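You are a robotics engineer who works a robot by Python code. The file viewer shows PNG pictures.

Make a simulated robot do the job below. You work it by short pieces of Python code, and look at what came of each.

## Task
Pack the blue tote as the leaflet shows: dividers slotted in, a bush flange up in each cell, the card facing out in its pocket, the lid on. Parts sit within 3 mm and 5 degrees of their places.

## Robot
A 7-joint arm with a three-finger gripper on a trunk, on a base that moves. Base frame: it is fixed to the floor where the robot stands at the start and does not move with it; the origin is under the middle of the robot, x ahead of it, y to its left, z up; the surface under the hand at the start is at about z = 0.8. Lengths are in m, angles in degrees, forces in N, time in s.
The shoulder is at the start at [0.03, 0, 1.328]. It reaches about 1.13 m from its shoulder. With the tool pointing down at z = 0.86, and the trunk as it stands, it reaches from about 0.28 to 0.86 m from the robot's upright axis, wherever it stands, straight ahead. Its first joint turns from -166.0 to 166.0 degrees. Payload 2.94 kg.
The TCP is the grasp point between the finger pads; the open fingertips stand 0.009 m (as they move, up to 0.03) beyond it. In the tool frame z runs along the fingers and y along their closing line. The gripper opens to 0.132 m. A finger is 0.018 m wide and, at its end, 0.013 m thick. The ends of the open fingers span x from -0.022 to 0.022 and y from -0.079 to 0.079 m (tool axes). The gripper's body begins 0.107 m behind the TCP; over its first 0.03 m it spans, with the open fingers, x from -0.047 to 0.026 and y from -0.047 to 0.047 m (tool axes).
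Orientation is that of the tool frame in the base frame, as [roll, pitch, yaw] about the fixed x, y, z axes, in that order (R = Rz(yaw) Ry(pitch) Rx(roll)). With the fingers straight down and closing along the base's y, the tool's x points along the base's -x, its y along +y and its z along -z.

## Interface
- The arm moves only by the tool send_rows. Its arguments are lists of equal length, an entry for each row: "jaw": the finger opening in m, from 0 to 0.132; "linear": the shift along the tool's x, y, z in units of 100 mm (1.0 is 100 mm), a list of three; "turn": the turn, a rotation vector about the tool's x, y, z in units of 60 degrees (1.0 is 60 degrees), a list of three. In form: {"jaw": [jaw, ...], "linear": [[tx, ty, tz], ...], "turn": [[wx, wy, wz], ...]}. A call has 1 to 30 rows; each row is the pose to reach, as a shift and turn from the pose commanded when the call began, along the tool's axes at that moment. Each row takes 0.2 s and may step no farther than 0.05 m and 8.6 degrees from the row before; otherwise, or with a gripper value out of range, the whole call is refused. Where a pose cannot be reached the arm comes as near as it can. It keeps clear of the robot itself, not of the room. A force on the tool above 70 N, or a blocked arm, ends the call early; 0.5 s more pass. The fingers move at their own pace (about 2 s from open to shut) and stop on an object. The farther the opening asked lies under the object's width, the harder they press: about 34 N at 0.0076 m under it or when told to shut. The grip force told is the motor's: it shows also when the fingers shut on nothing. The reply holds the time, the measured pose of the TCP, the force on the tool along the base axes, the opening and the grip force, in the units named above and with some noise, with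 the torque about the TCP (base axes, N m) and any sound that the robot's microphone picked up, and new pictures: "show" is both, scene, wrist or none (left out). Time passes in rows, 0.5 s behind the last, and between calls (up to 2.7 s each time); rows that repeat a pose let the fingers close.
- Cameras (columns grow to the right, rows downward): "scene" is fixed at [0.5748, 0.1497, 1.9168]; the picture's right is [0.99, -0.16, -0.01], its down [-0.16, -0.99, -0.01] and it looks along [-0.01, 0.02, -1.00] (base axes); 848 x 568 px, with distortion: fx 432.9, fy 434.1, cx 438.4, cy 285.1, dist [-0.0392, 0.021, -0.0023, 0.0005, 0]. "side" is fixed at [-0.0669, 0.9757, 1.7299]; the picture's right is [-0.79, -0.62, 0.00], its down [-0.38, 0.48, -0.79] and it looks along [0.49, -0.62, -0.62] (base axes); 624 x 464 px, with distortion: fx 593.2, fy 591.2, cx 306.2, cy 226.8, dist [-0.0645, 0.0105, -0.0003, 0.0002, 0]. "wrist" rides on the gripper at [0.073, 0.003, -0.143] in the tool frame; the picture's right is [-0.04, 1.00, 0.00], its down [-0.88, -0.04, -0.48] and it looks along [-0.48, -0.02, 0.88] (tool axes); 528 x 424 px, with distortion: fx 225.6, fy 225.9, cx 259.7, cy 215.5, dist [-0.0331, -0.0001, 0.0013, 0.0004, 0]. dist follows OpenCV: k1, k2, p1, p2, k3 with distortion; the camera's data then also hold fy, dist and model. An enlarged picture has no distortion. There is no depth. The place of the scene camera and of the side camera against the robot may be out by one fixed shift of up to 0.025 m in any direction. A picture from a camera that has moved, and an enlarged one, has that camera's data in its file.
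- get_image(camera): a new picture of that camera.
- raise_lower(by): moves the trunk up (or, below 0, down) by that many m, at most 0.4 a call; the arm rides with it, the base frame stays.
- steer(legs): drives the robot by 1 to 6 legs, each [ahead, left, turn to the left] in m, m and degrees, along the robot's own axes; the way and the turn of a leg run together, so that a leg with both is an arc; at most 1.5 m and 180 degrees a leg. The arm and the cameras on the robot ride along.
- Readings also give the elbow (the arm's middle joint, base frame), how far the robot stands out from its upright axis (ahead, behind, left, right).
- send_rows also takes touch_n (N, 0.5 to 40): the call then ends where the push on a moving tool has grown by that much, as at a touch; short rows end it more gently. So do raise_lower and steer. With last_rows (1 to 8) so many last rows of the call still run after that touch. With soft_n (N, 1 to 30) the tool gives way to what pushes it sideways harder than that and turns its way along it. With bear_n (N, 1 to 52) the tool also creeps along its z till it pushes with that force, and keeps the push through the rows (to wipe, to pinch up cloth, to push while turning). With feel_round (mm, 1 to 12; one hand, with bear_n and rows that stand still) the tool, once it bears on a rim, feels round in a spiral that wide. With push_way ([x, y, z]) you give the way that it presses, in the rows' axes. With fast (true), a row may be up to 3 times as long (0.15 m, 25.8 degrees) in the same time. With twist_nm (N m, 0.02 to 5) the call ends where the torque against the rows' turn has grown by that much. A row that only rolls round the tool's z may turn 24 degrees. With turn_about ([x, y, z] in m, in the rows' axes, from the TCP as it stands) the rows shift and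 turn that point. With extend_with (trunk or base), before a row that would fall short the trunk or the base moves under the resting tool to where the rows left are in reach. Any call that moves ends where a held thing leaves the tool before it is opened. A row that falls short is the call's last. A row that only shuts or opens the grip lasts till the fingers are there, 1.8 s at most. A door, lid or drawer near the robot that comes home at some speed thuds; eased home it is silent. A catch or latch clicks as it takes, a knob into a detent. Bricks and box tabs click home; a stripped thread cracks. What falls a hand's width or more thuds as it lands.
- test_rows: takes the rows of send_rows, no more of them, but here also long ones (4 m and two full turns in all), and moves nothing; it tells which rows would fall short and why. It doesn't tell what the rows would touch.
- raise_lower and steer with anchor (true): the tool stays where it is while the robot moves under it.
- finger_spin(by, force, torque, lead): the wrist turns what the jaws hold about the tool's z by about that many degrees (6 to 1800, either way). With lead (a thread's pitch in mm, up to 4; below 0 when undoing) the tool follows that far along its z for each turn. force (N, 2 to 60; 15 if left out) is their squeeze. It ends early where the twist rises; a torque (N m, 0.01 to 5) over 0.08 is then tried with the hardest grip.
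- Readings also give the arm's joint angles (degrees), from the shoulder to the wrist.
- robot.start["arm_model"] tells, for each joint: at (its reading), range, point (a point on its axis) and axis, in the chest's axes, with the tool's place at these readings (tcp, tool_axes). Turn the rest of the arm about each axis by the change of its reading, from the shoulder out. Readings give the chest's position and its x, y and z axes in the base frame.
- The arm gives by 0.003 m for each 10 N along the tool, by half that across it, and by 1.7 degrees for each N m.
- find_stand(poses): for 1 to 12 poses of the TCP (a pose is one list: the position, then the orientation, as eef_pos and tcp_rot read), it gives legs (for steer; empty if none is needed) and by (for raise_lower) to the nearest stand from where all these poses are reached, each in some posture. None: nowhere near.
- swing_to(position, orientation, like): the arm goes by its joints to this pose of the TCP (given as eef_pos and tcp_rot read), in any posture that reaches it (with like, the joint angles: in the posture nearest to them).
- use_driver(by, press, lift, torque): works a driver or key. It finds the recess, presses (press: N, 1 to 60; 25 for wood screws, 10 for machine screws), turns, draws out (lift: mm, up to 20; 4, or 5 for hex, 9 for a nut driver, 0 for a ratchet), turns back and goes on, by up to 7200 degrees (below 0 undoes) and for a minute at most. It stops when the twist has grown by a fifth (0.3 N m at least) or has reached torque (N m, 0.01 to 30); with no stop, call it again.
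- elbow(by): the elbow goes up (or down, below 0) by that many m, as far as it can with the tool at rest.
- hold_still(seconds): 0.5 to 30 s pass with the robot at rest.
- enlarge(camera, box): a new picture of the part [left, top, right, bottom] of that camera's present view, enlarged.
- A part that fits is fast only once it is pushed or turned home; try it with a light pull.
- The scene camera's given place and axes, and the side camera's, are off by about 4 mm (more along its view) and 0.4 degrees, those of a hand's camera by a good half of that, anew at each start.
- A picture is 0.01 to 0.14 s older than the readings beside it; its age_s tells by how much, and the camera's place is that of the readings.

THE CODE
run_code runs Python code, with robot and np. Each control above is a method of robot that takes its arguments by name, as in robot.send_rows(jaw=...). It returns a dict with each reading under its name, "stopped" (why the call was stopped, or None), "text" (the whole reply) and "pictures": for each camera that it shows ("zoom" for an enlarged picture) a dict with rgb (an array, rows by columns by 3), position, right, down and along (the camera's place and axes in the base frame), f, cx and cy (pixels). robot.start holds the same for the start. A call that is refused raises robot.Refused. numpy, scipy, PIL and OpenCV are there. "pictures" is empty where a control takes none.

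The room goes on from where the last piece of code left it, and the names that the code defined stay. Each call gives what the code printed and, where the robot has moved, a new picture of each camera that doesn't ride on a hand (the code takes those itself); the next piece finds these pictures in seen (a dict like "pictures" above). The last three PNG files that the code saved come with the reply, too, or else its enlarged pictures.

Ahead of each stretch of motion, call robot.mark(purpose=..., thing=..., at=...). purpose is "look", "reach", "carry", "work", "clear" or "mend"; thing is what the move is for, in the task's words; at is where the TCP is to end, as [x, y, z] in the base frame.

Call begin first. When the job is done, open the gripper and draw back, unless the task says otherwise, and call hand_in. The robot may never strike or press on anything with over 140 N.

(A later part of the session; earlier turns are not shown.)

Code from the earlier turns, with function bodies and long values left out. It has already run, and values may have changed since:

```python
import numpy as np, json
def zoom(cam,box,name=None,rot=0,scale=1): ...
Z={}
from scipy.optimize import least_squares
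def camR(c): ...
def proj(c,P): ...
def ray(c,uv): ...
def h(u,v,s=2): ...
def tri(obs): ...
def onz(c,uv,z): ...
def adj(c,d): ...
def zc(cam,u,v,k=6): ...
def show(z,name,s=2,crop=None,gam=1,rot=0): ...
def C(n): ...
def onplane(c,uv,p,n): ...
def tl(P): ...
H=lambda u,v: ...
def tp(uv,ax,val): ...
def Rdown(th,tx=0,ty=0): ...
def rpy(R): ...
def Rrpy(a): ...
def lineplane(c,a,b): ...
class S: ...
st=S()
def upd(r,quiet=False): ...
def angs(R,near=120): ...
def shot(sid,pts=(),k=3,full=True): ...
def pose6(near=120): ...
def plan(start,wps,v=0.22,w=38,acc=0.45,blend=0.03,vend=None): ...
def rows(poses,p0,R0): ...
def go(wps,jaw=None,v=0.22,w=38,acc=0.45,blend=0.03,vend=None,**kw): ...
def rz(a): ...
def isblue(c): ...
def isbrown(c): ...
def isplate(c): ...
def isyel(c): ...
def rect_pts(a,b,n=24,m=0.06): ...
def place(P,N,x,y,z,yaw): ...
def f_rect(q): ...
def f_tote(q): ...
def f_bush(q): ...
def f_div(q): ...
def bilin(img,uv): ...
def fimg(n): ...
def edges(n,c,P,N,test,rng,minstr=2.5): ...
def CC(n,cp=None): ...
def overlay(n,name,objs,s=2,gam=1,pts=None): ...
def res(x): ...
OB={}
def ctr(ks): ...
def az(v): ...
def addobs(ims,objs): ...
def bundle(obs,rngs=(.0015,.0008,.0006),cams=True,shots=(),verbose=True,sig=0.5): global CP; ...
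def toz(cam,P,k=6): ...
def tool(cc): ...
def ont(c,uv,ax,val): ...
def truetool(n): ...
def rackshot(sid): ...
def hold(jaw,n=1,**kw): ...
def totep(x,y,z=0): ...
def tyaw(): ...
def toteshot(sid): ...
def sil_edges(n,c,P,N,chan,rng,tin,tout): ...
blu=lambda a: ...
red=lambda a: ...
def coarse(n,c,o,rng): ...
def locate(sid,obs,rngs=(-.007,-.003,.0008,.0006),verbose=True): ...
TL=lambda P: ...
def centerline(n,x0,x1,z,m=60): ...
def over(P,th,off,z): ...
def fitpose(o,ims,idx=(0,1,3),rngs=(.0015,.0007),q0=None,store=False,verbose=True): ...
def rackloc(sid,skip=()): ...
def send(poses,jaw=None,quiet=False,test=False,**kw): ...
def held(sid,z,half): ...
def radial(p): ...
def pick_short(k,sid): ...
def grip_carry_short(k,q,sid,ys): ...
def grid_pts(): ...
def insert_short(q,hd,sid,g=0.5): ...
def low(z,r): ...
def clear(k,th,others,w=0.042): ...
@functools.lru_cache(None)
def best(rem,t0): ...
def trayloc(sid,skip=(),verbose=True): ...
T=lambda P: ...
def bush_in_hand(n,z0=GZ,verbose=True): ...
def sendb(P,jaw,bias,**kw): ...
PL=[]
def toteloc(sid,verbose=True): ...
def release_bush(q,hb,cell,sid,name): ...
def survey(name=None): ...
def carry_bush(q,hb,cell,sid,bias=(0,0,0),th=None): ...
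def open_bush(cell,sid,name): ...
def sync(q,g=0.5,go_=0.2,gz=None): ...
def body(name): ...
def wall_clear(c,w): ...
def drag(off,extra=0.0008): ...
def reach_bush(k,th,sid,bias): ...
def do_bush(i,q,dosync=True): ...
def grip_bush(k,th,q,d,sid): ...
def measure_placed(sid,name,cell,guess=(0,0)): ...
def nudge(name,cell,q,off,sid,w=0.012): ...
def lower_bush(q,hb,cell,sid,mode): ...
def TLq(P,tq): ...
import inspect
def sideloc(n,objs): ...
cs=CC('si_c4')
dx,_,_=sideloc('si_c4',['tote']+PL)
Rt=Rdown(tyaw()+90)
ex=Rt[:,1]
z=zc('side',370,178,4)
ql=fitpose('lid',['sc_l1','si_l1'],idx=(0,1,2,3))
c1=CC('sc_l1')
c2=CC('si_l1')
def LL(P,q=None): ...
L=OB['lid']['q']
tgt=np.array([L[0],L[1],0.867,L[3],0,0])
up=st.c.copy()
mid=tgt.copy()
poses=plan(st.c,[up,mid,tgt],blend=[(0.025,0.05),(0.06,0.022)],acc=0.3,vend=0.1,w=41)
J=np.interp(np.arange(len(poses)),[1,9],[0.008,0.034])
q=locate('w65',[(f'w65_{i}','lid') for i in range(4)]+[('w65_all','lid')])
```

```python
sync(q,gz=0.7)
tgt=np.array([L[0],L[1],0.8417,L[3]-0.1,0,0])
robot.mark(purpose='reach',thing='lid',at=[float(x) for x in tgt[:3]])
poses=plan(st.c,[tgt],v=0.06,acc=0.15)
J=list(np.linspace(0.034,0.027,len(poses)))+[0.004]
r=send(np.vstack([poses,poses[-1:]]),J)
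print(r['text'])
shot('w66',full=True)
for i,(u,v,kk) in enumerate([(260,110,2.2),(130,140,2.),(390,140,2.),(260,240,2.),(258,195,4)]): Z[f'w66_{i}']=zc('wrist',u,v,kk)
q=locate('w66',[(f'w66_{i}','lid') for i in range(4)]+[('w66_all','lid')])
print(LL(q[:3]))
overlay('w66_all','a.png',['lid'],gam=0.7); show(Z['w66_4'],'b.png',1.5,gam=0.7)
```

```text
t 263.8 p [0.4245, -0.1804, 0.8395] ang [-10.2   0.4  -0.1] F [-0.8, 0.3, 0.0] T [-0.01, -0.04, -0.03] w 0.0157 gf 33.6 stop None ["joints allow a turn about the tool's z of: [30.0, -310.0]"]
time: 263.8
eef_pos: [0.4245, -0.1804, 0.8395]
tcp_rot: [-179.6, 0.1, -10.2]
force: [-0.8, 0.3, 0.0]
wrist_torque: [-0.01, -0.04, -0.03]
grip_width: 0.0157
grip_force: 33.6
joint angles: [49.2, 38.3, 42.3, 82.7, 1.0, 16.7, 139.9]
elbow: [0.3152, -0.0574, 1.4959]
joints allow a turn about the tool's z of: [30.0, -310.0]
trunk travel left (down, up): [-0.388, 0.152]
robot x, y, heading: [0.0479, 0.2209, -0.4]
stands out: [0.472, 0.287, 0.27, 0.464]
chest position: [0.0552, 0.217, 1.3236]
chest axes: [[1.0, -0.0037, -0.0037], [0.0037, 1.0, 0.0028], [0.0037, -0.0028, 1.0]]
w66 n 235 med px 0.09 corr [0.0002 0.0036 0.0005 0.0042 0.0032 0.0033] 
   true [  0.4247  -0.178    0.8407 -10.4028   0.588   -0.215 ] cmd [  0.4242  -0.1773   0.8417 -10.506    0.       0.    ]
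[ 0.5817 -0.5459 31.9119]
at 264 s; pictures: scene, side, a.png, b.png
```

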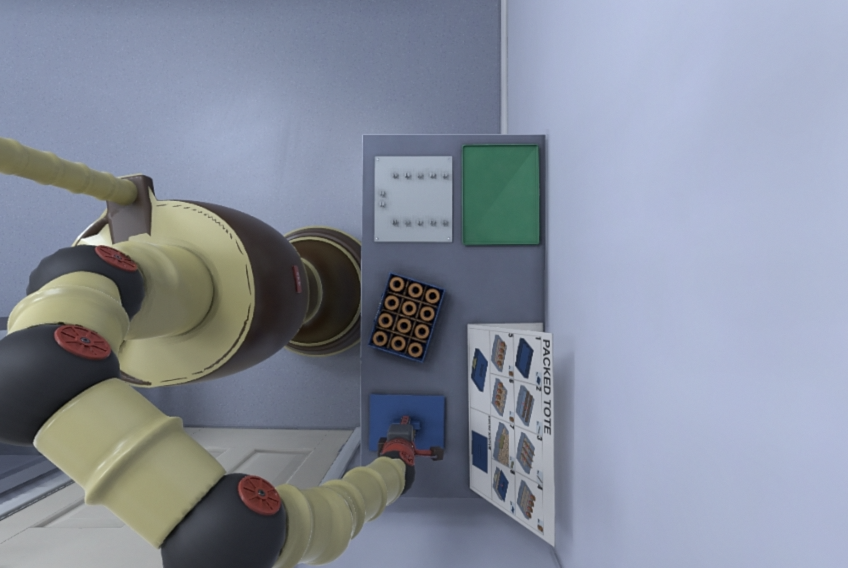

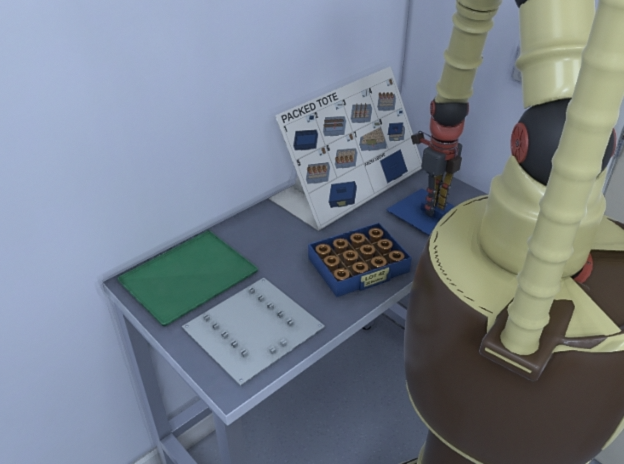

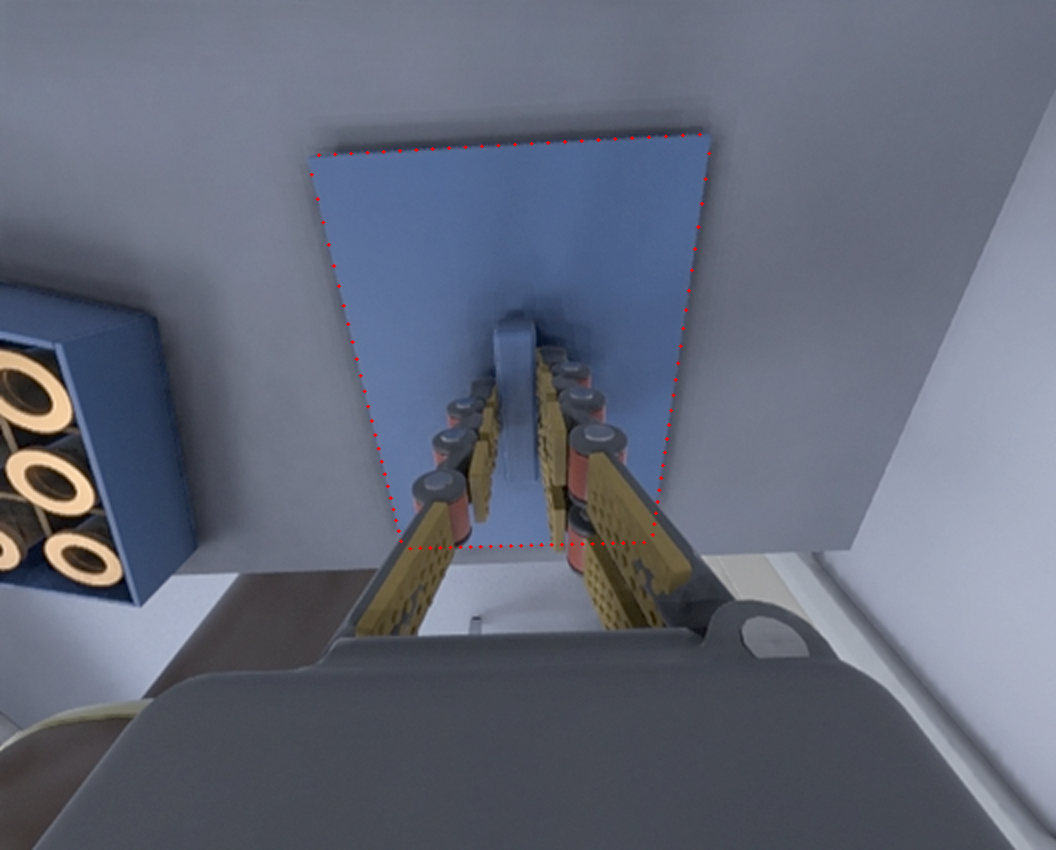

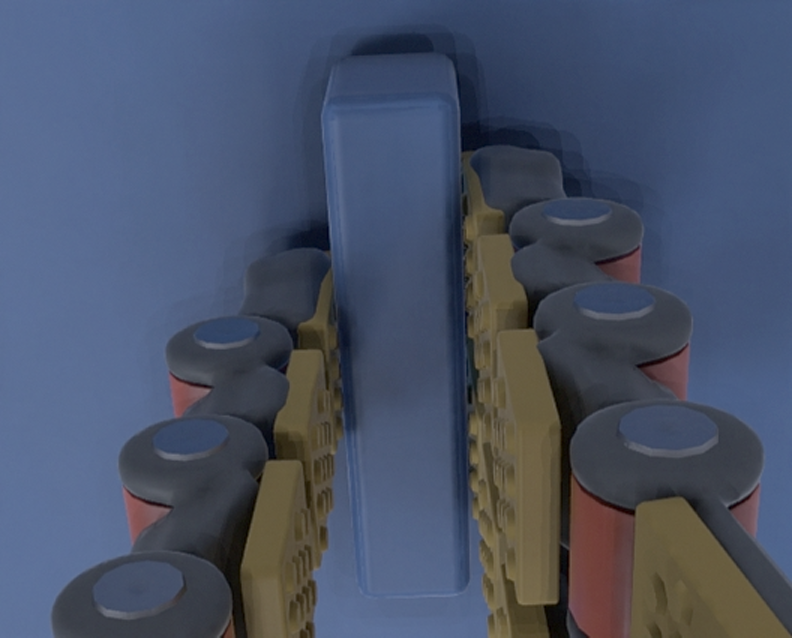

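```python
p,R=truetool('w66_0'); lo=R.T@(L[:3]-p); print(lo*1000)
T=OB['tote']['q']
tgt=over(totep(0,0,0),tyaw()+90,lo[:2],T[2]+0.007+0.0088+lo[2])
up=st.c.copy(); up[2]=0.915
mid=tgt.copy(); mid[2]=0.915
poses=plan(st.c,[up,mid,tgt],blend=[(0.025,0.04),(0.05,0.018)],v=0.2,acc=0.25,vend=0.08,w=36)
print(len(poses)); print(np.round(poses,4))
print(send(poses,test=True))
# clearance of the lid's underside over the tote, row by row
from matplotlib.path import Path as MP
```

```text
[-0.4619 -0.2184 31.9178]
21
[[  0.4242  -0.1773   0.8464 -10.506    0.       0.    ]
 [  0.4242  -0.1773   0.8603 -10.506    0.       0.    ]
 [  0.4242  -0.1773   0.8835 -10.506    0.       0.    ]
 [  0.426   -0.1672   0.9114  -7.7125   0.       0.    ]
 [  0.4305  -0.142    0.915   -0.7893   0.       0.    ]
 [  0.435   -0.1167   0.915    6.1528   0.       0.    ]
 [  0.4394  -0.0915   0.915   13.0948   0.       0.    ]
 [  0.4439  -0.0662   0.915   20.0369   0.       0.    ]
 [  0.4482  -0.0418   0.915   26.7299   0.       0.    ]
 [  0.4522  -0.0194   0.915   32.8877   0.       0.    ]
 [  0.4559   0.001    0.915   38.5101   0.       0.    ]
 [  0.4591   0.0195   0.915   43.597    0.       0.    ]
 [  0.4621   0.0361   0.915   48.1485   0.       0.    ]
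 [  0.4647   0.0507   0.915   52.1644   0.       0.    ]
 [  0.4669   0.0634   0.9149  55.6448   0.       0.    ]
 [  0.4688   0.0741   0.9136  58.5901   0.       0.    ]
 [  0.4704   0.0829   0.9105  60.9994   0.       0.    ]
 [  0.4715   0.0894   0.9042  62.7968   0.       0.    ]
 [  0.4718   0.0911   0.8971  63.2614   0.       0.    ]
 [  0.4718   0.0911   0.8927  63.262    0.       0.    ]
 [  0.4718   0.0911   0.8911  63.262    0.       0.    ]]
every row is in reach
Traceback (most recent call last):
  File "code85", line 10, in <module>
    from matplotlib.path import Path as MP
ModuleNotFoundError: No module named 'matplotlib'
at 264 s; pictures: scene, side
```

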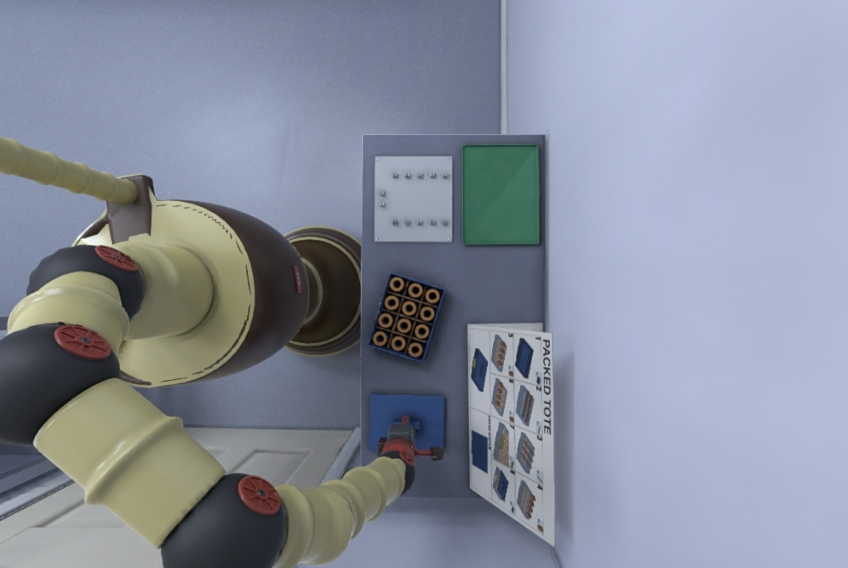

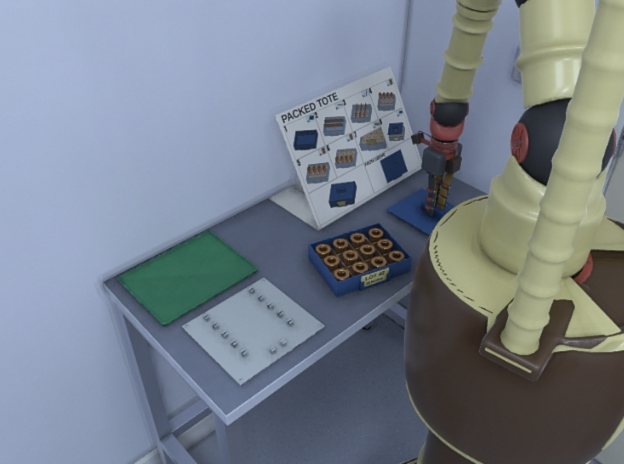

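```python
robot.mark(purpose='carry',thing='lid',at=[float(x) for x in tgt[:3]])
r=send(poses)
print(r['text'])
shot('w67',full=True)
for i,(u,v,kk) in enumerate([(260,110,2.2),(130,140,2.),(390,140,2.),(260,240,2.),(258,195,4)]): Z[f'w67_{i}']=zc('wrist',u,v,kk)
Z['sc_l2']=toz('scene',totep(0,0,0.01),6); Z['si_l2']=toz('side',totep(0,0,0.0),4.5)
show(Z['w67_all'],'a.png',2,gam=0.7); show(Z['sc_l2'],'b.png',1.5,gam=0.7); show(Z['si_l2'],'c.png',2,gam=0.7)
```

```text
t 268.3 p [0.4698, 0.0899, 0.8921] ang [63.8 -0.2  0.3] F [0.8, -0.4, -0.4] T [0.01, -0.01, 0.0] w 0.0157 gf 34.4 stop None ["joints allow a turn about the tool's z of: [70.0, -270.0]"]
time: 268.3
eef_pos: [0.4698, 0.0899, 0.8921]
tcp_rot: [179.8, -0.3, 63.8]
force: [0.8, -0.4, -0.4]
wrist_torque: [0.01, -0.01, 0.0]
grip_width: 0.0157
grip_force: 34.4
joint angles: [18.6, 22.1, 48.9, 101.3, 2.1, 7.2, 95.5]
elbow: [0.3715, 0.119, 1.565]
joints allow a turn about the tool's z of: [70.0, -270.0]
trunk travel left (down, up): [-0.388, 0.152]
robot x, y, heading: [0.0479, 0.2209, -0.4]
stands out: [0.477, 0.287, 0.272, 0.27]
chest position: [0.0555, 0.2197, 1.3233]
chest axes: [[1.0, -0.0037, -0.0042], [0.0037, 1.0, 0.0002], [0.0042, -0.0003, 1.0]]
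at 268 s; pictures: scene, side, a.png, b.png, c.png
```

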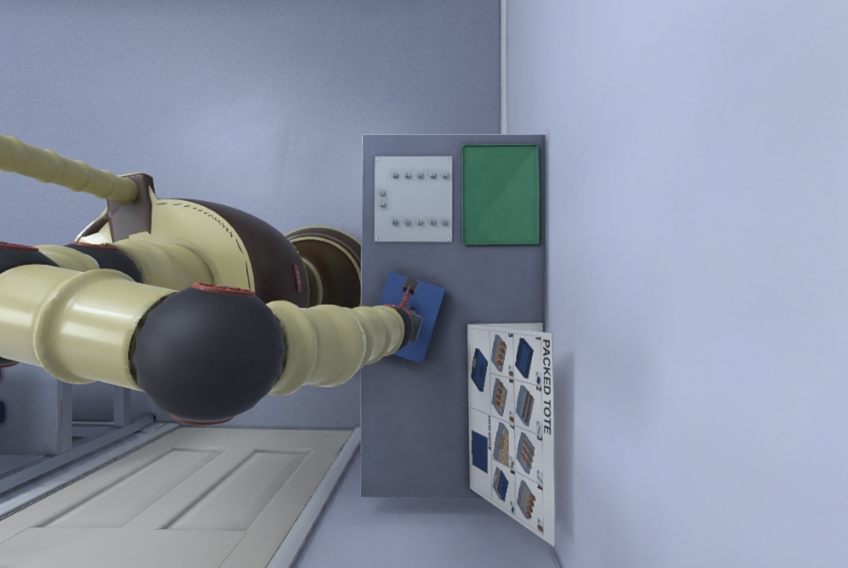

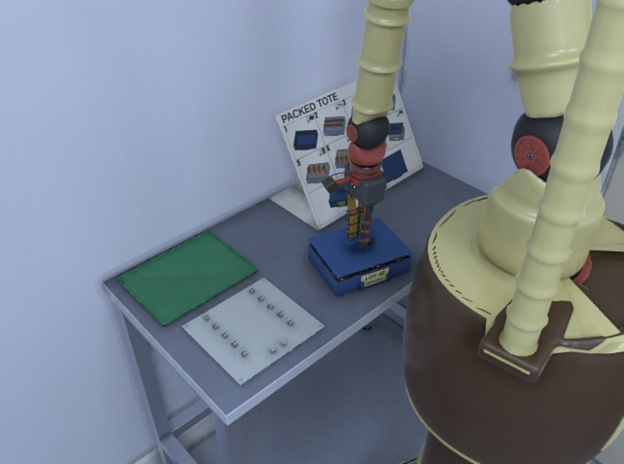

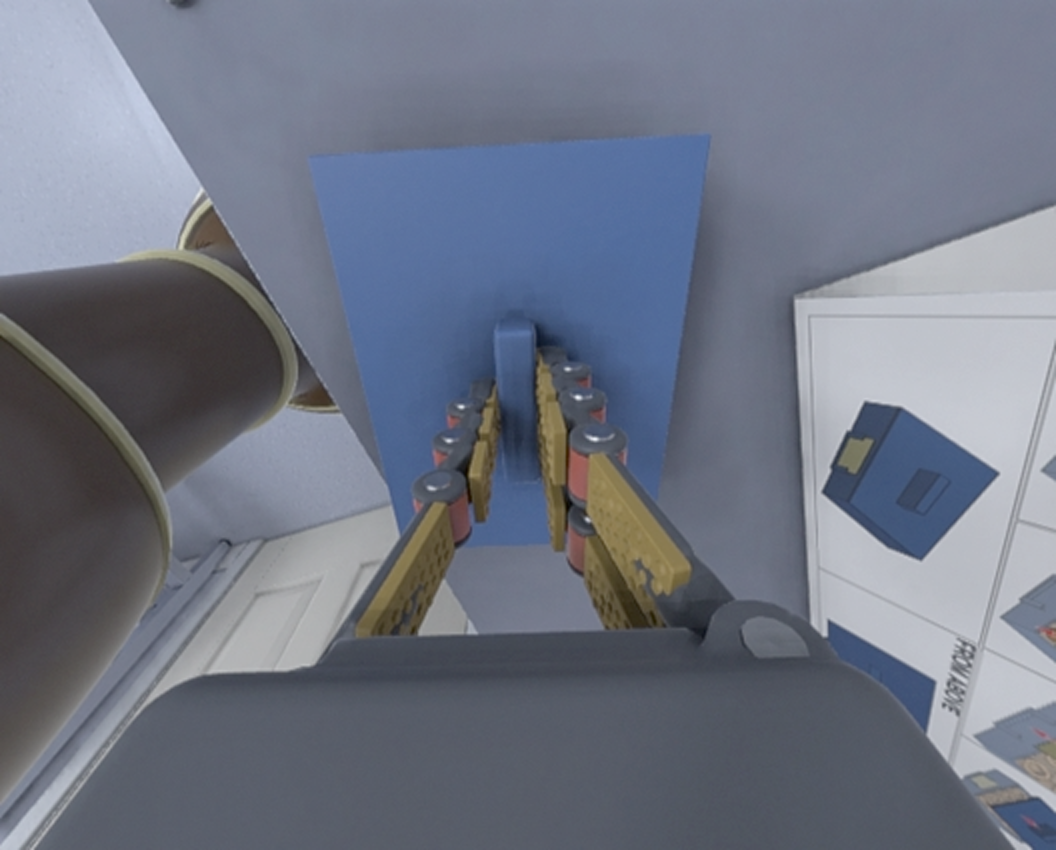

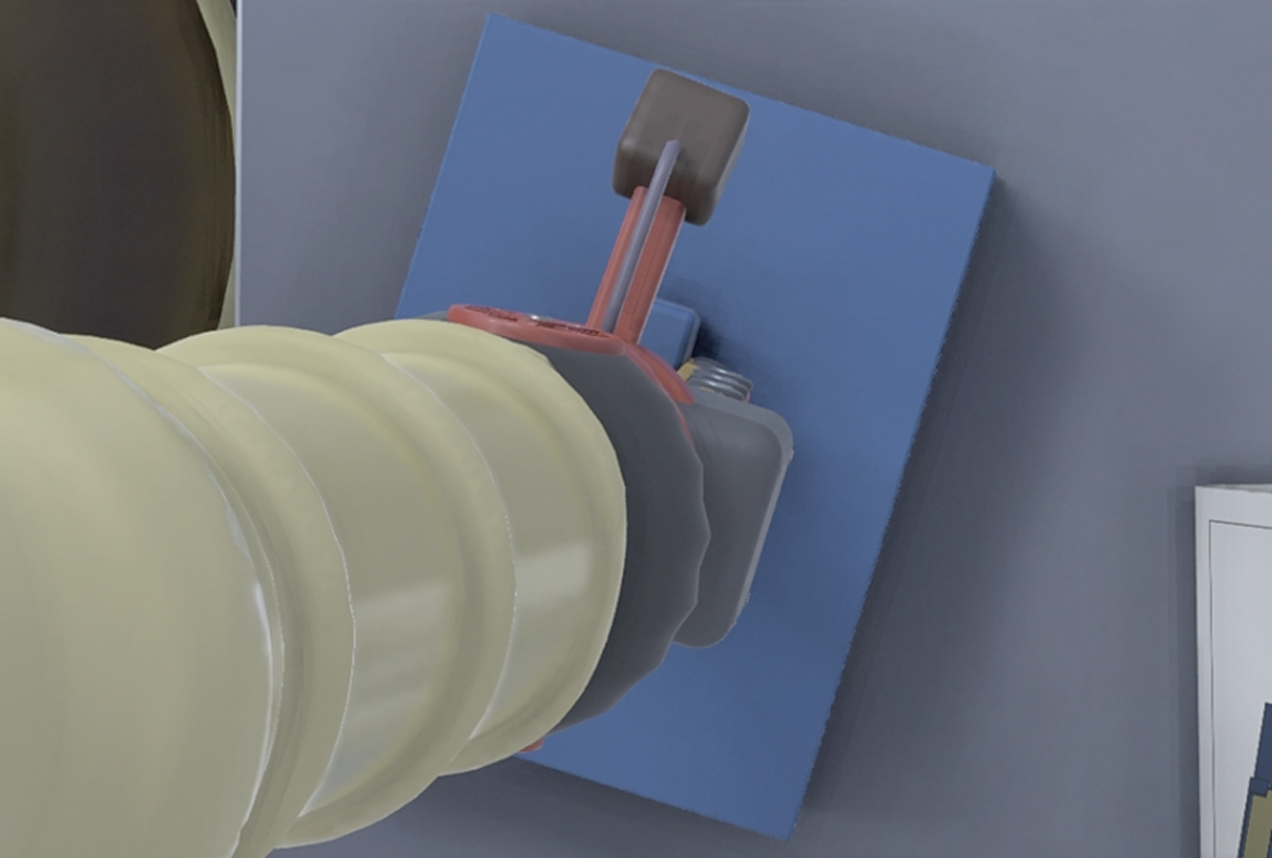

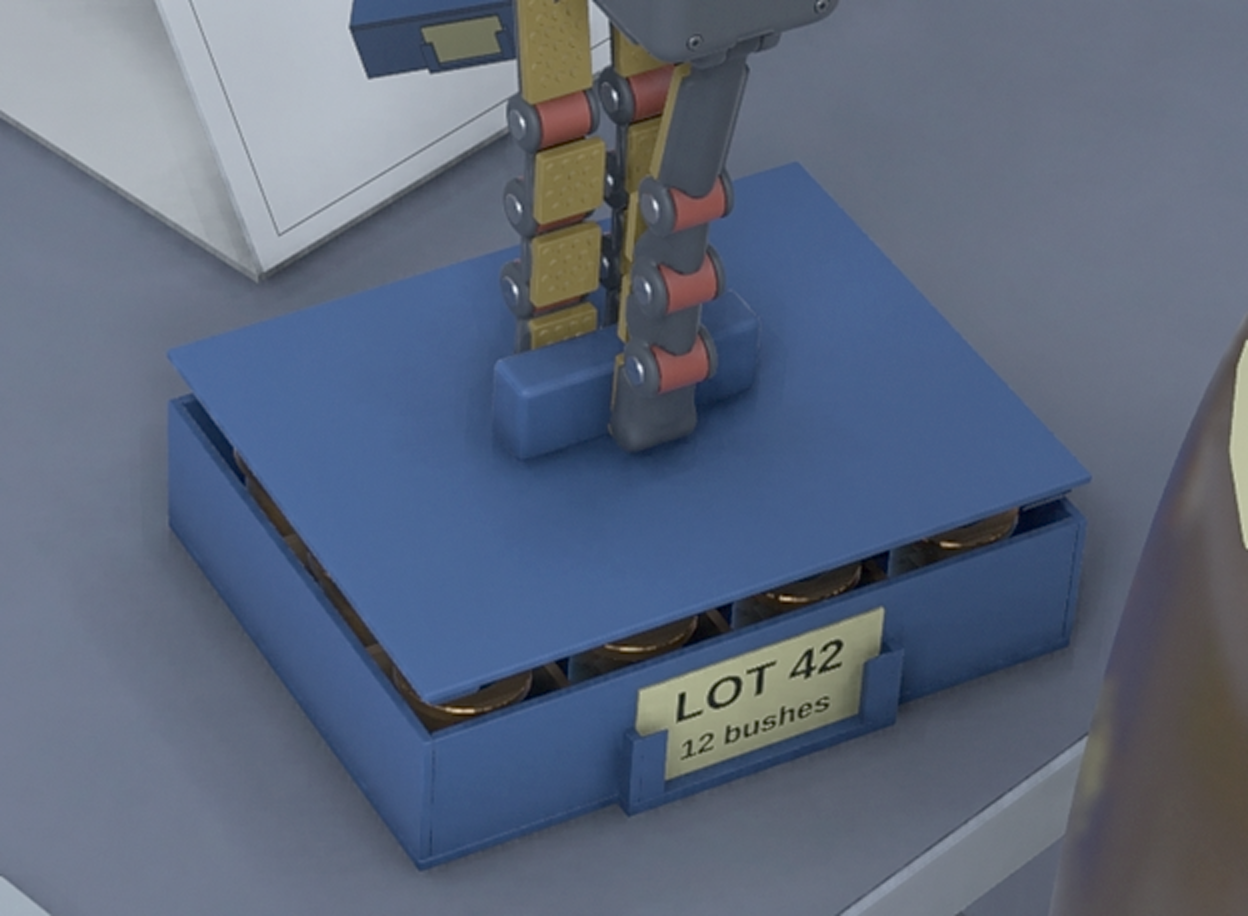

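```python
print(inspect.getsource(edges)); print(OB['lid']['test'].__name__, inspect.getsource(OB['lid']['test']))
from scipy.spatial.transform import Rotation as Rot
HX,HY=0.0718,0.0948   # tote-frame half sizes
def lidpts(x,t,cam):
    """x: centre of top (tote frame, m), yaw, rx, ry (deg). silhouette points for this camera"""
    T=OB['tote']['q']; R=Rot.from_euler('z',T[3]+x[3],degrees=True).as_matrix()@Rot.from_euler('xy',x[4:6],degrees=True).as_matrix()
    C=totep(*x[:3]); P=[];N=[];E=[]
    s=np.linspace(-0.93,0.93,40)
    for k,(n,hh,ll) in enumerate([((1,0),HX,HY),((-1,0),HX,HY),((0,1),HY,HX),((0,-1),HY,HX)]):
        n=np.r_[n,0.]; tt=np.r_[-n[1],n[0],0]
        vis=np.dot(cam['position']-(C+R@(n*hh)),R@n)>0
        for a in s: P.append(C+R@(n*hh+tt*ll*a+np.r_[0,0,-t if vis else 0])); N.append(R@n); E.append(k)
    return np.array(P),np.array(N),np.array(E)
x0=np.array([0,0,0.0165,0,0,0.]); 
for n,f in [('sc_l2','a.png'),('si_l2','b.png')]:
    overlay(n,f,['tote'],s=2,gam=0.7,pts=lidpts(x0,0.002,CC(n))[0])
```

```text
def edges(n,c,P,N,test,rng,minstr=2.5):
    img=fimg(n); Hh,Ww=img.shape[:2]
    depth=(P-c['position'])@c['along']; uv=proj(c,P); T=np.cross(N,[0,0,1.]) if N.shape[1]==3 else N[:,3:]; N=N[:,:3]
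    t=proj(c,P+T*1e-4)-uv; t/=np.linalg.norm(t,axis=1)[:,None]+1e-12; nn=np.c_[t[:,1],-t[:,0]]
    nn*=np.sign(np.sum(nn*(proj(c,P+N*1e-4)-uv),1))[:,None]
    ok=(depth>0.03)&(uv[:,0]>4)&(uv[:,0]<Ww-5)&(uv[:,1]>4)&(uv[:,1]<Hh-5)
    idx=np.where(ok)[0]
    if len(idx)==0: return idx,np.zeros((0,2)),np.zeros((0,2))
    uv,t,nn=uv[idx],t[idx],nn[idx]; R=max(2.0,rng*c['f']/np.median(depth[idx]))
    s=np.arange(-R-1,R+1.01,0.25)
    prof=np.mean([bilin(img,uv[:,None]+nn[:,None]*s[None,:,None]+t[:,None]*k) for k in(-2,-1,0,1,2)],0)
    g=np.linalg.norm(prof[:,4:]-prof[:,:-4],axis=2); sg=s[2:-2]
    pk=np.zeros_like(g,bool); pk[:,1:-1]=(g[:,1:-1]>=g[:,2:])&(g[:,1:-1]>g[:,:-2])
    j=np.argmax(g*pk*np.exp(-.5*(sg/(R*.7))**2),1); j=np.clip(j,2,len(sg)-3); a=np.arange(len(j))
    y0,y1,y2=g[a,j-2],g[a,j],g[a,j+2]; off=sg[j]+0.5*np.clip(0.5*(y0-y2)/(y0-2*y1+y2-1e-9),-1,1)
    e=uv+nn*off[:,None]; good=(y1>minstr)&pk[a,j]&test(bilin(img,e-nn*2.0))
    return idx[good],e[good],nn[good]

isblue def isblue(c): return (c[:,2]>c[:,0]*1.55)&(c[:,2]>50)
at 268 s; pictures: a.png, b.png
```

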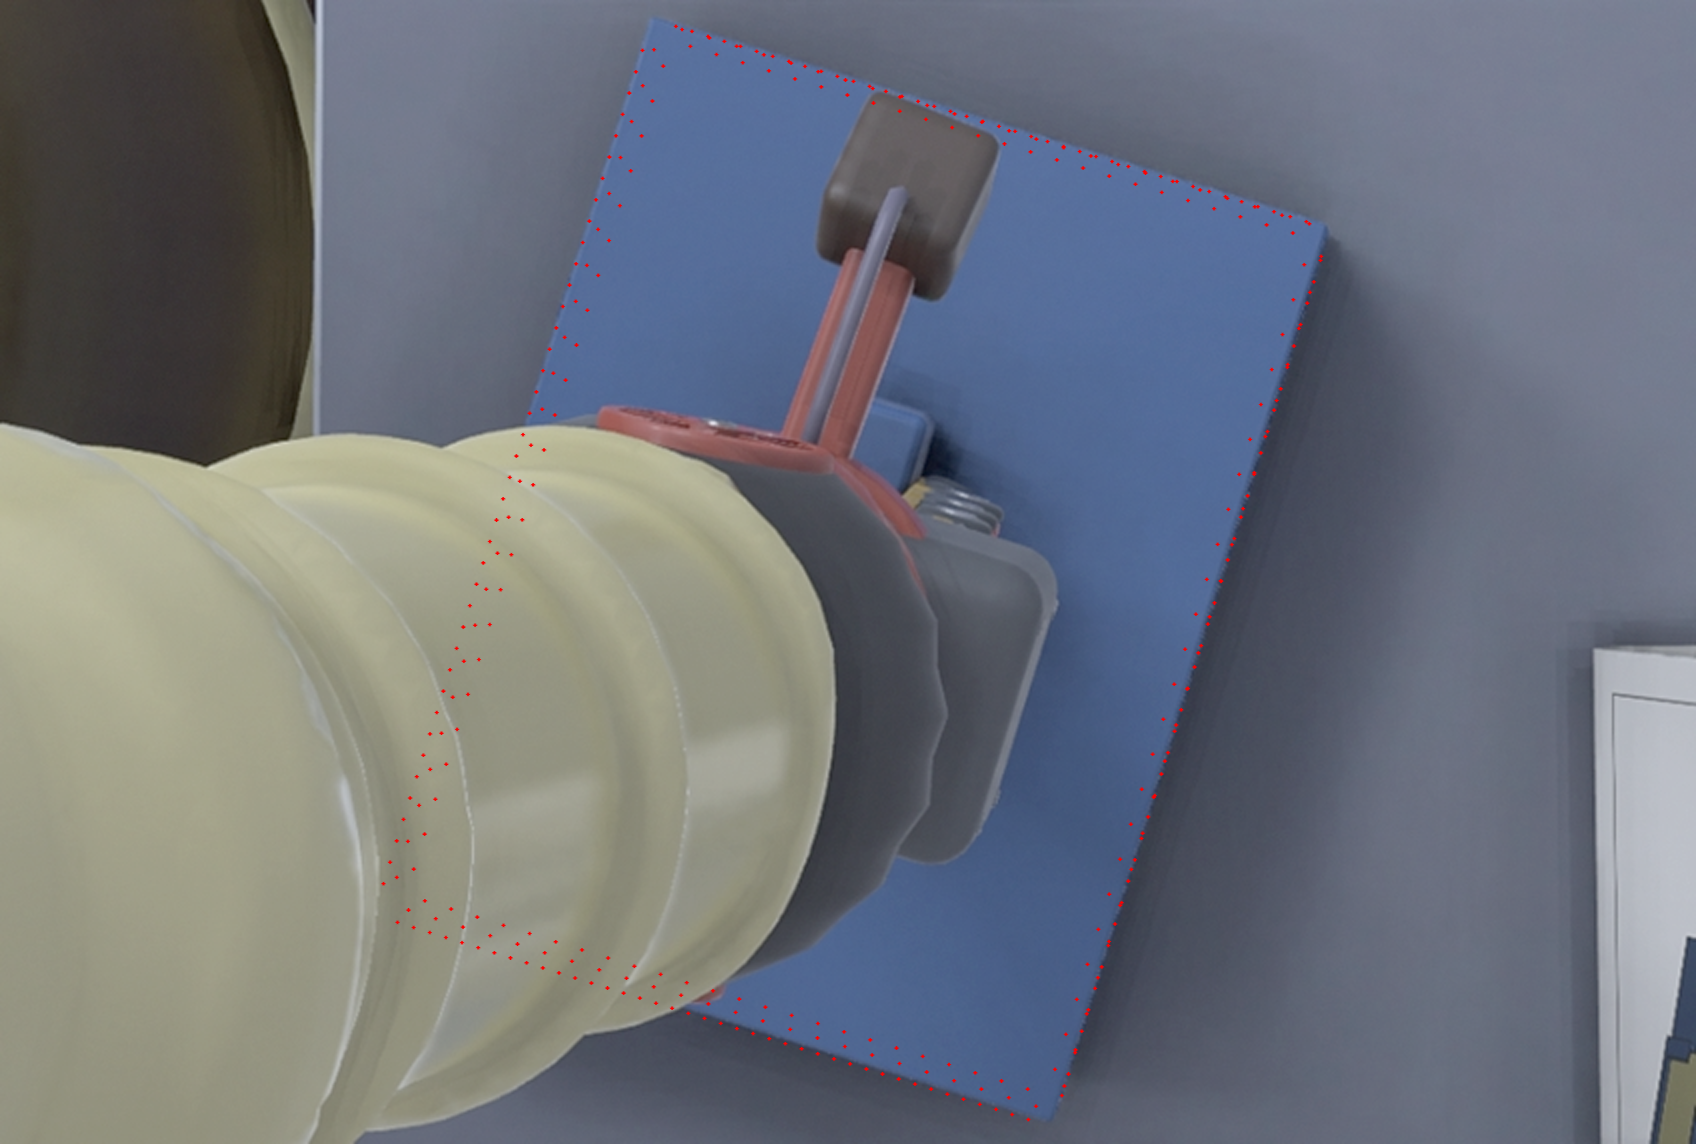

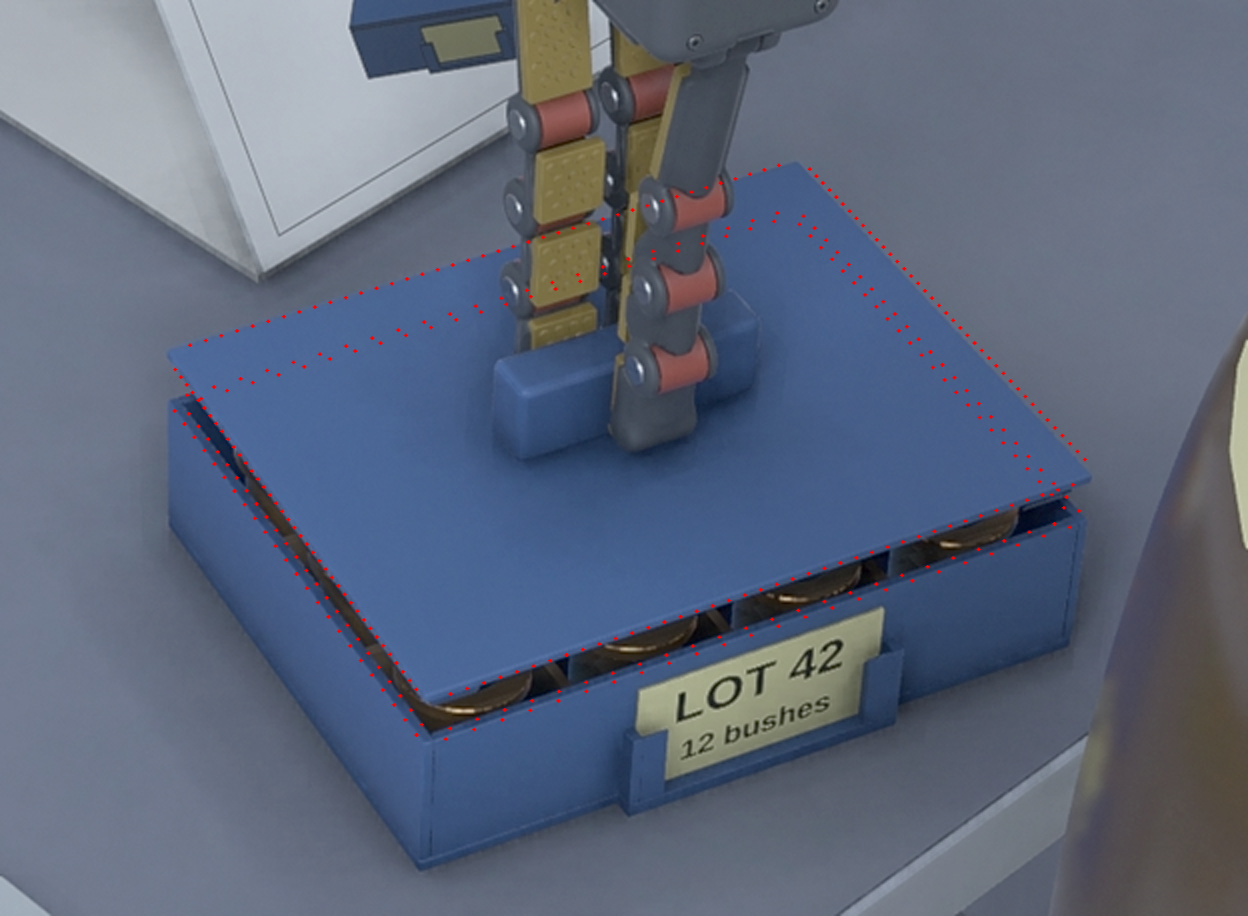

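```python
def lidfit(ims,x0,rngs=(.0015,.0008,.0005),t0=0.002,skip=()):
    x=np.r_[x0,t0,0.0]
    for rng in rngs:
        M=[]
        for n in ims:
            c=CC(n); P,N,E=lidpts(x[:6],x[6],c); i,e,nn=edges(n,c,P+N*x[7],N,isblue,rng)
            ok=~isblue(bilin(fimg(n),e+nn*2.5))|(bilin(fimg(n),e+nn*2.5)[:,2]<bilin(fimg(n),e-nn*2.5)[:,2]*0.75)
            ok&=np.array([(n[:2],k) not in skip for k in E[i]])
            M.append((c,i[ok],e[ok],nn[ok],E[i][ok]))
        def fun(y):
            out=[]
            for c,i,e,nn,_ in M:
                P,N,E=lidpts(y[:6],y[6],c); out.append(np.sum((proj(c,(P+N*y[7])[i])-e)*nn,1)/0.4)
            return np.r_[np.concatenate(out),(y[6]-t0)/0.0005,y[7]/0.0002]
        s=least_squares(fun,x,loss='cauchy',x_scale=[1e-3]*3+[1]*3+[1e-3]*2); x=s.x
    print('n',[np.bincount(m[4],minlength=4) for m in M],'med',round(float(np.median(np.abs(s.fun))*.4),2),'xyz mm',np.round(x[:3]*1000,2),'yaw,rx,ry',np.round(x[3:6],2),'t,grow',np.round(x[6:]*1000,2))
    return x
x=lidfit(['sc_l2','si_l2'],x0)
for k in range(2):
    Z['sc_l2']=toz('scene',totep(0,0,0.01),6-k*0.5); Z['si_l2']=toz('side',totep(0,0,0.0),4.5+k*.4)
    fimg.cache_clear() if hasattr(fimg,'cache_clear') else None
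    Z[f'sc_l2{k}']=Z['sc_l2']; Z[f'si_l2{k}']=Z['si_l2']
    x=lidfit([f'sc_l2{k}',f'si_l2{k}'],x[:6])
# the lid in the hand
T=OB['tote']['q']; OB['lid']['q0']=OB['lid']['q'].copy()
OB['lid']['q']=np.r_[totep(*x[:3]),T[3]+90+x[3],0.0948,0.0718]
q=locate('w67',[(f'w67_{i}','lid') for i in range(4)]+[('w67_all','lid')])
p,R=truetool('w67_0'); print(R.T@(OB['lid']['q'][:3]-p)*1000)
```

```text
n [array([40, 18, 38, 21]), array([27, 40, 40, 40])] med 0.08 xyz mm [-0.34  0.69 16.26] yaw,rx,ry [ 0.12  0.46 -0.59] t,grow [ 1.54 -0.02]
n [array([40, 18, 38, 21]), array([27, 40, 40, 40])] med 0.09 xyz mm [-0.34  0.69 16.26] yaw,rx,ry [ 0.12  0.47 -0.58] t,grow [ 1.55 -0.01]
n [array([40, 18, 38, 21]), array([27, 40, 39, 40])] med 0.07 xyz mm [-0.31  0.69 16.15] yaw,rx,ry [ 0.11  0.48 -0.57] t,grow [1.46 0.05]
w67 n 234 med px 0.18 corr [-0.      0.0027  0.0005 -0.0007  0.0175  0.0017] 
   true [ 0.4724  0.0917  0.8913 63.3647  0.6828 -0.1532] cmd [ 0.4718  0.0911  0.8911 63.262   0.      0.    ]
[-0.4257 -0.3645 31.7845]
at 268 s; pictures: 946_zoom.png, 947_zoom.png, 948_zoom.png
```

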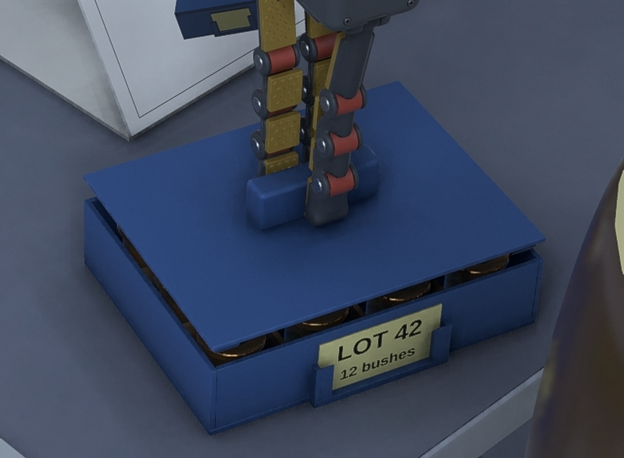

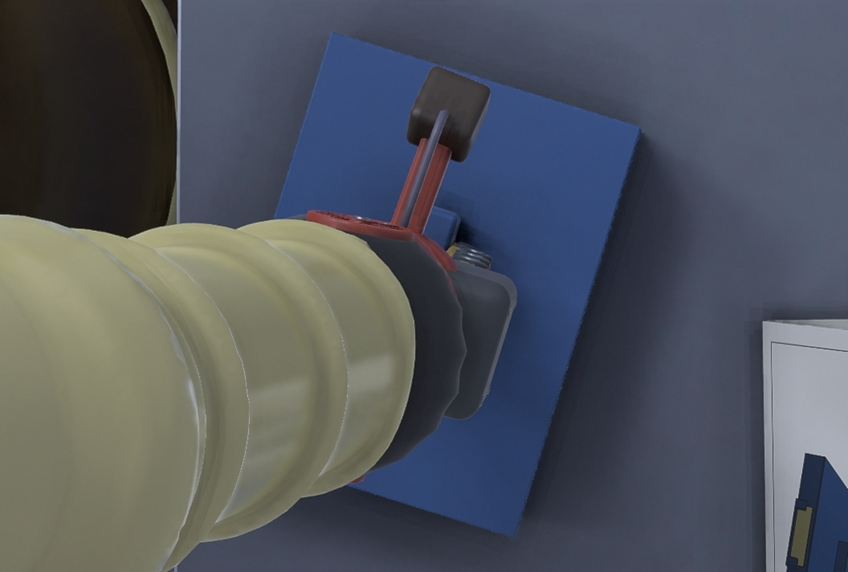

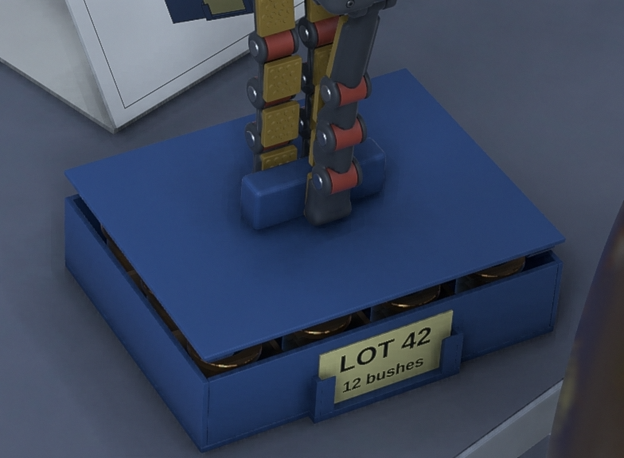

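```python
LO=np.array([-0.00043,-0.00036,0.0318])
def lidcorr(x,ztop,g=1.0,gt=0.85,gz=1.0):
    T=OB['tote']['q']; Rt=Rot.from_euler('z',T[3],degrees=True).as_matrix()
    dR=Rot.from_rotvec(Rt@np.radians(-np.array([x[4]*gt,x[5]*gt,x[3]*gt]))).as_matrix()
    R0=Rdown(*st.c[3:]); R1=dR@R0
    C0=st.c[:3]+R0@LO; C1=C0+Rt@np.r_[-g*x[0],-g*x[1],gz*(ztop-x[2])]
    return np.r_[C1-R1@LO,angs(R1,st.c[3])]
tgt=lidcorr(x,0.0100,g=0.8); print(st.c,tgt)
robot.mark(purpose='carry',thing='lid',at=[float(v) for v in tgt[:3]])
r=go([tgt],v=0.02,w=3,acc=0.05,touch_n=5)
Z['sc_l3']=toz('scene',totep(0,0,0.01),6); Z['si_l3']=toz('side',totep(0,0,0.0),4.9)
x=lidfit(['sc_l3','si_l3'],np.array([0,0,0.010,0,0,0]),t0=0.0016)
show(Z['si_l3'],'c.png',2,gam=0.7)
```

```text
[ 0.4718  0.0911  0.8911 63.262   0.      0.    ] [ 0.4722  0.0906  0.885  63.1678  0.4803 -0.4067]
t 269.8 p [0.472, 0.0895, 0.8857] ang [63.6  0.4 -0.4] F [0.2, -0.5, -1.3] T [0.01, -0.01, 0.0] w 0.0157 gf 33.9 stop None ["joints allow a turn about the tool's z of: [70.0, -360.0]"]
n [array([40, 17, 32, 22]), array([27, 39, 39, 40])] med 0.08 xyz mm [ 0.18  0.57 10.67] yaw,rx,ry [ 0.08 -0.19 -0.05] t,grow [1.53 0.  ]
at 270 s; pictures: scene, side, c.png
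```

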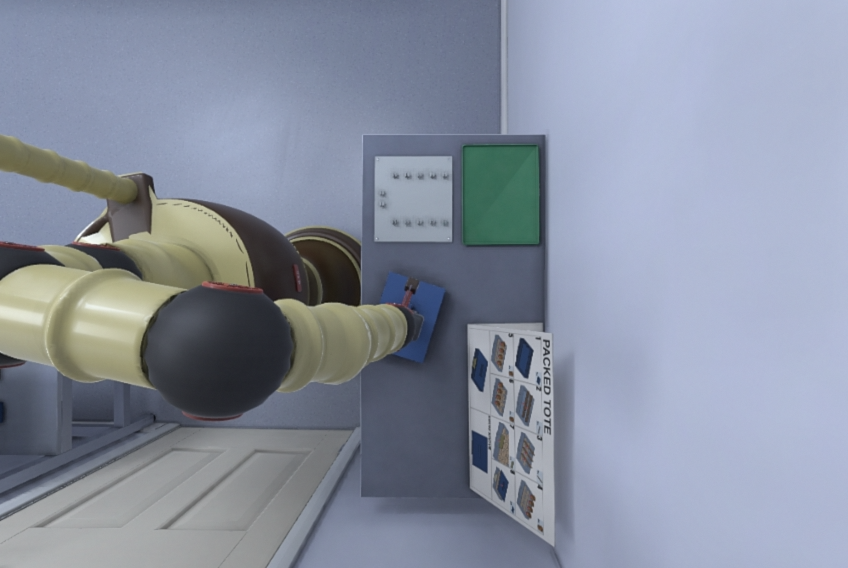

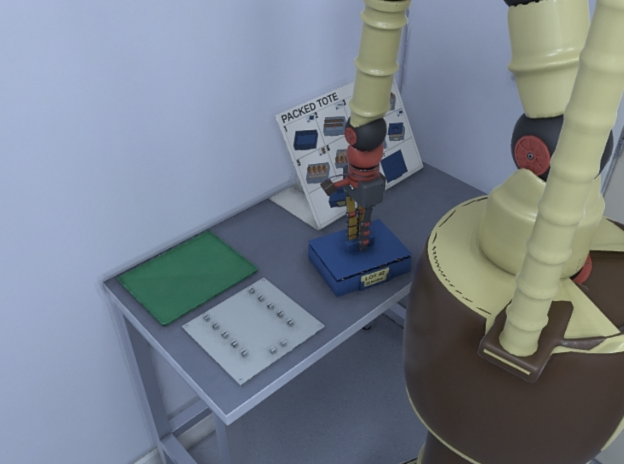

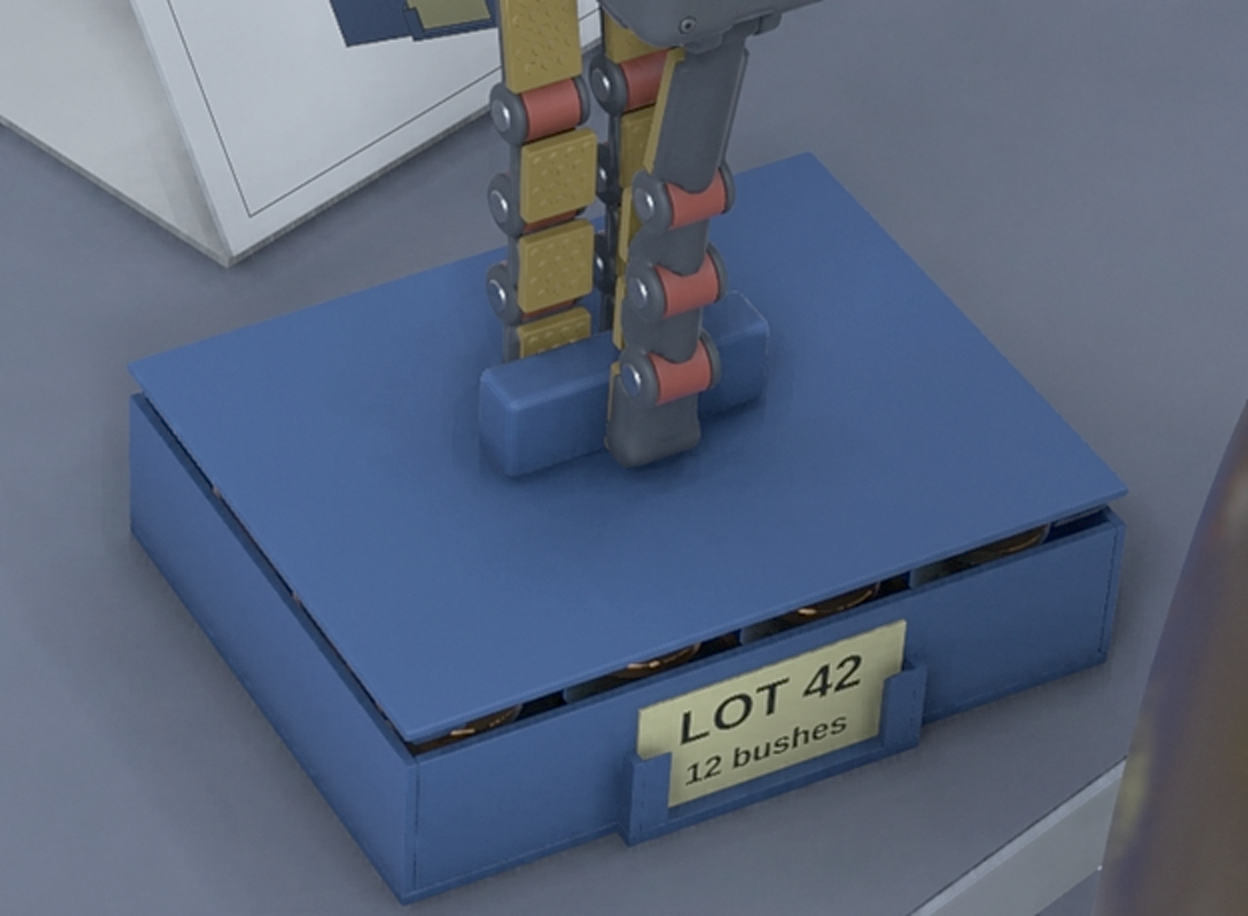

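```python
a=lidcorr(x,0.0095,g=0.9,gt=0.6); b=a.copy(); b[2]-=0.0090
robot.mark(purpose='carry',thing='lid',at=[float(v) for v in b[:3]])
r=go([a,b],v=0.009,w=3,acc=0.03,blend=0.0005,touch_n=6)
print(r['text'])
Z['sc_l4']=toz('scene',totep(0,0,0.01),6); Z['si_l4']=toz('side',totep(0,0,0.0),4.9)
x=lidfit(['sc_l4','si_l4'],np.array([0,0,0.0025,0,0,0]),t0=0.0016,skip=(('si',1),('si',2)))
show(Z['si_l4'],'c.png',2,gam=0.7)
```

```text
t 272.0 p [0.4724, 0.0887, 0.8774] ang [63.6  0.3 -0.2] F [0.6, -0.8, -1.2] T [-0.01, -0.01, 0.04] w 0.0157 gf 33.6 stop stopped in row 8: the force on the tool changed by as much as was asked; the commanded pose now lies on the row's line, as far along as the tool got ["joints allow a turn about the tool's z of: [70.0, -360.0]", "stopped in row 8: the force on the tool changed by as much as was asked; the commanded pose now lies on the row's line, as far along as the tool got"]
time: 272.0
eef_pos: [0.4724, 0.0887, 0.8774]
tcp_rot: [-179.7, 0.2, 63.6]
force: [0.6, -0.8, -1.2]
wrist_torque: [-0.01, -0.01, 0.04]
grip_width: 0.0157
grip_force: 33.6
joint angles: [18.4, 24.4, 48.7, 99.9, -0.7, 7.1, 98.5]
elbow: [0.3807, 0.119, 1.5523]
joints allow a turn about the tool's z of: [70.0, -360.0]
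trunk travel left (down, up): [-0.389, 0.151]
robot x, y, heading: [0.0479, 0.2209, -0.4]
stands out: [0.479, 0.287, 0.272, 0.27]
chest position: [0.0557, 0.2196, 1.3233]
chest axes: [[1.0, -0.0037, -0.0043], [0.0037, 1.0, 0.0003], [0.0043, -0.0004, 1.0]]
stopped in row 8: the force on the tool changed by as much as was asked; the commanded pose now lies on the row's line, as far along as the tool got
n [array([40, 18, 33, 21]), array([27,  0,  0, 40])] med 0.09 xyz mm [0.58 0.19 2.68] yaw,rx,ry [0.03 0.19 0.03] t,grow [1.6  0.03]
at 272 s; pictures: scene, side, c.png
```

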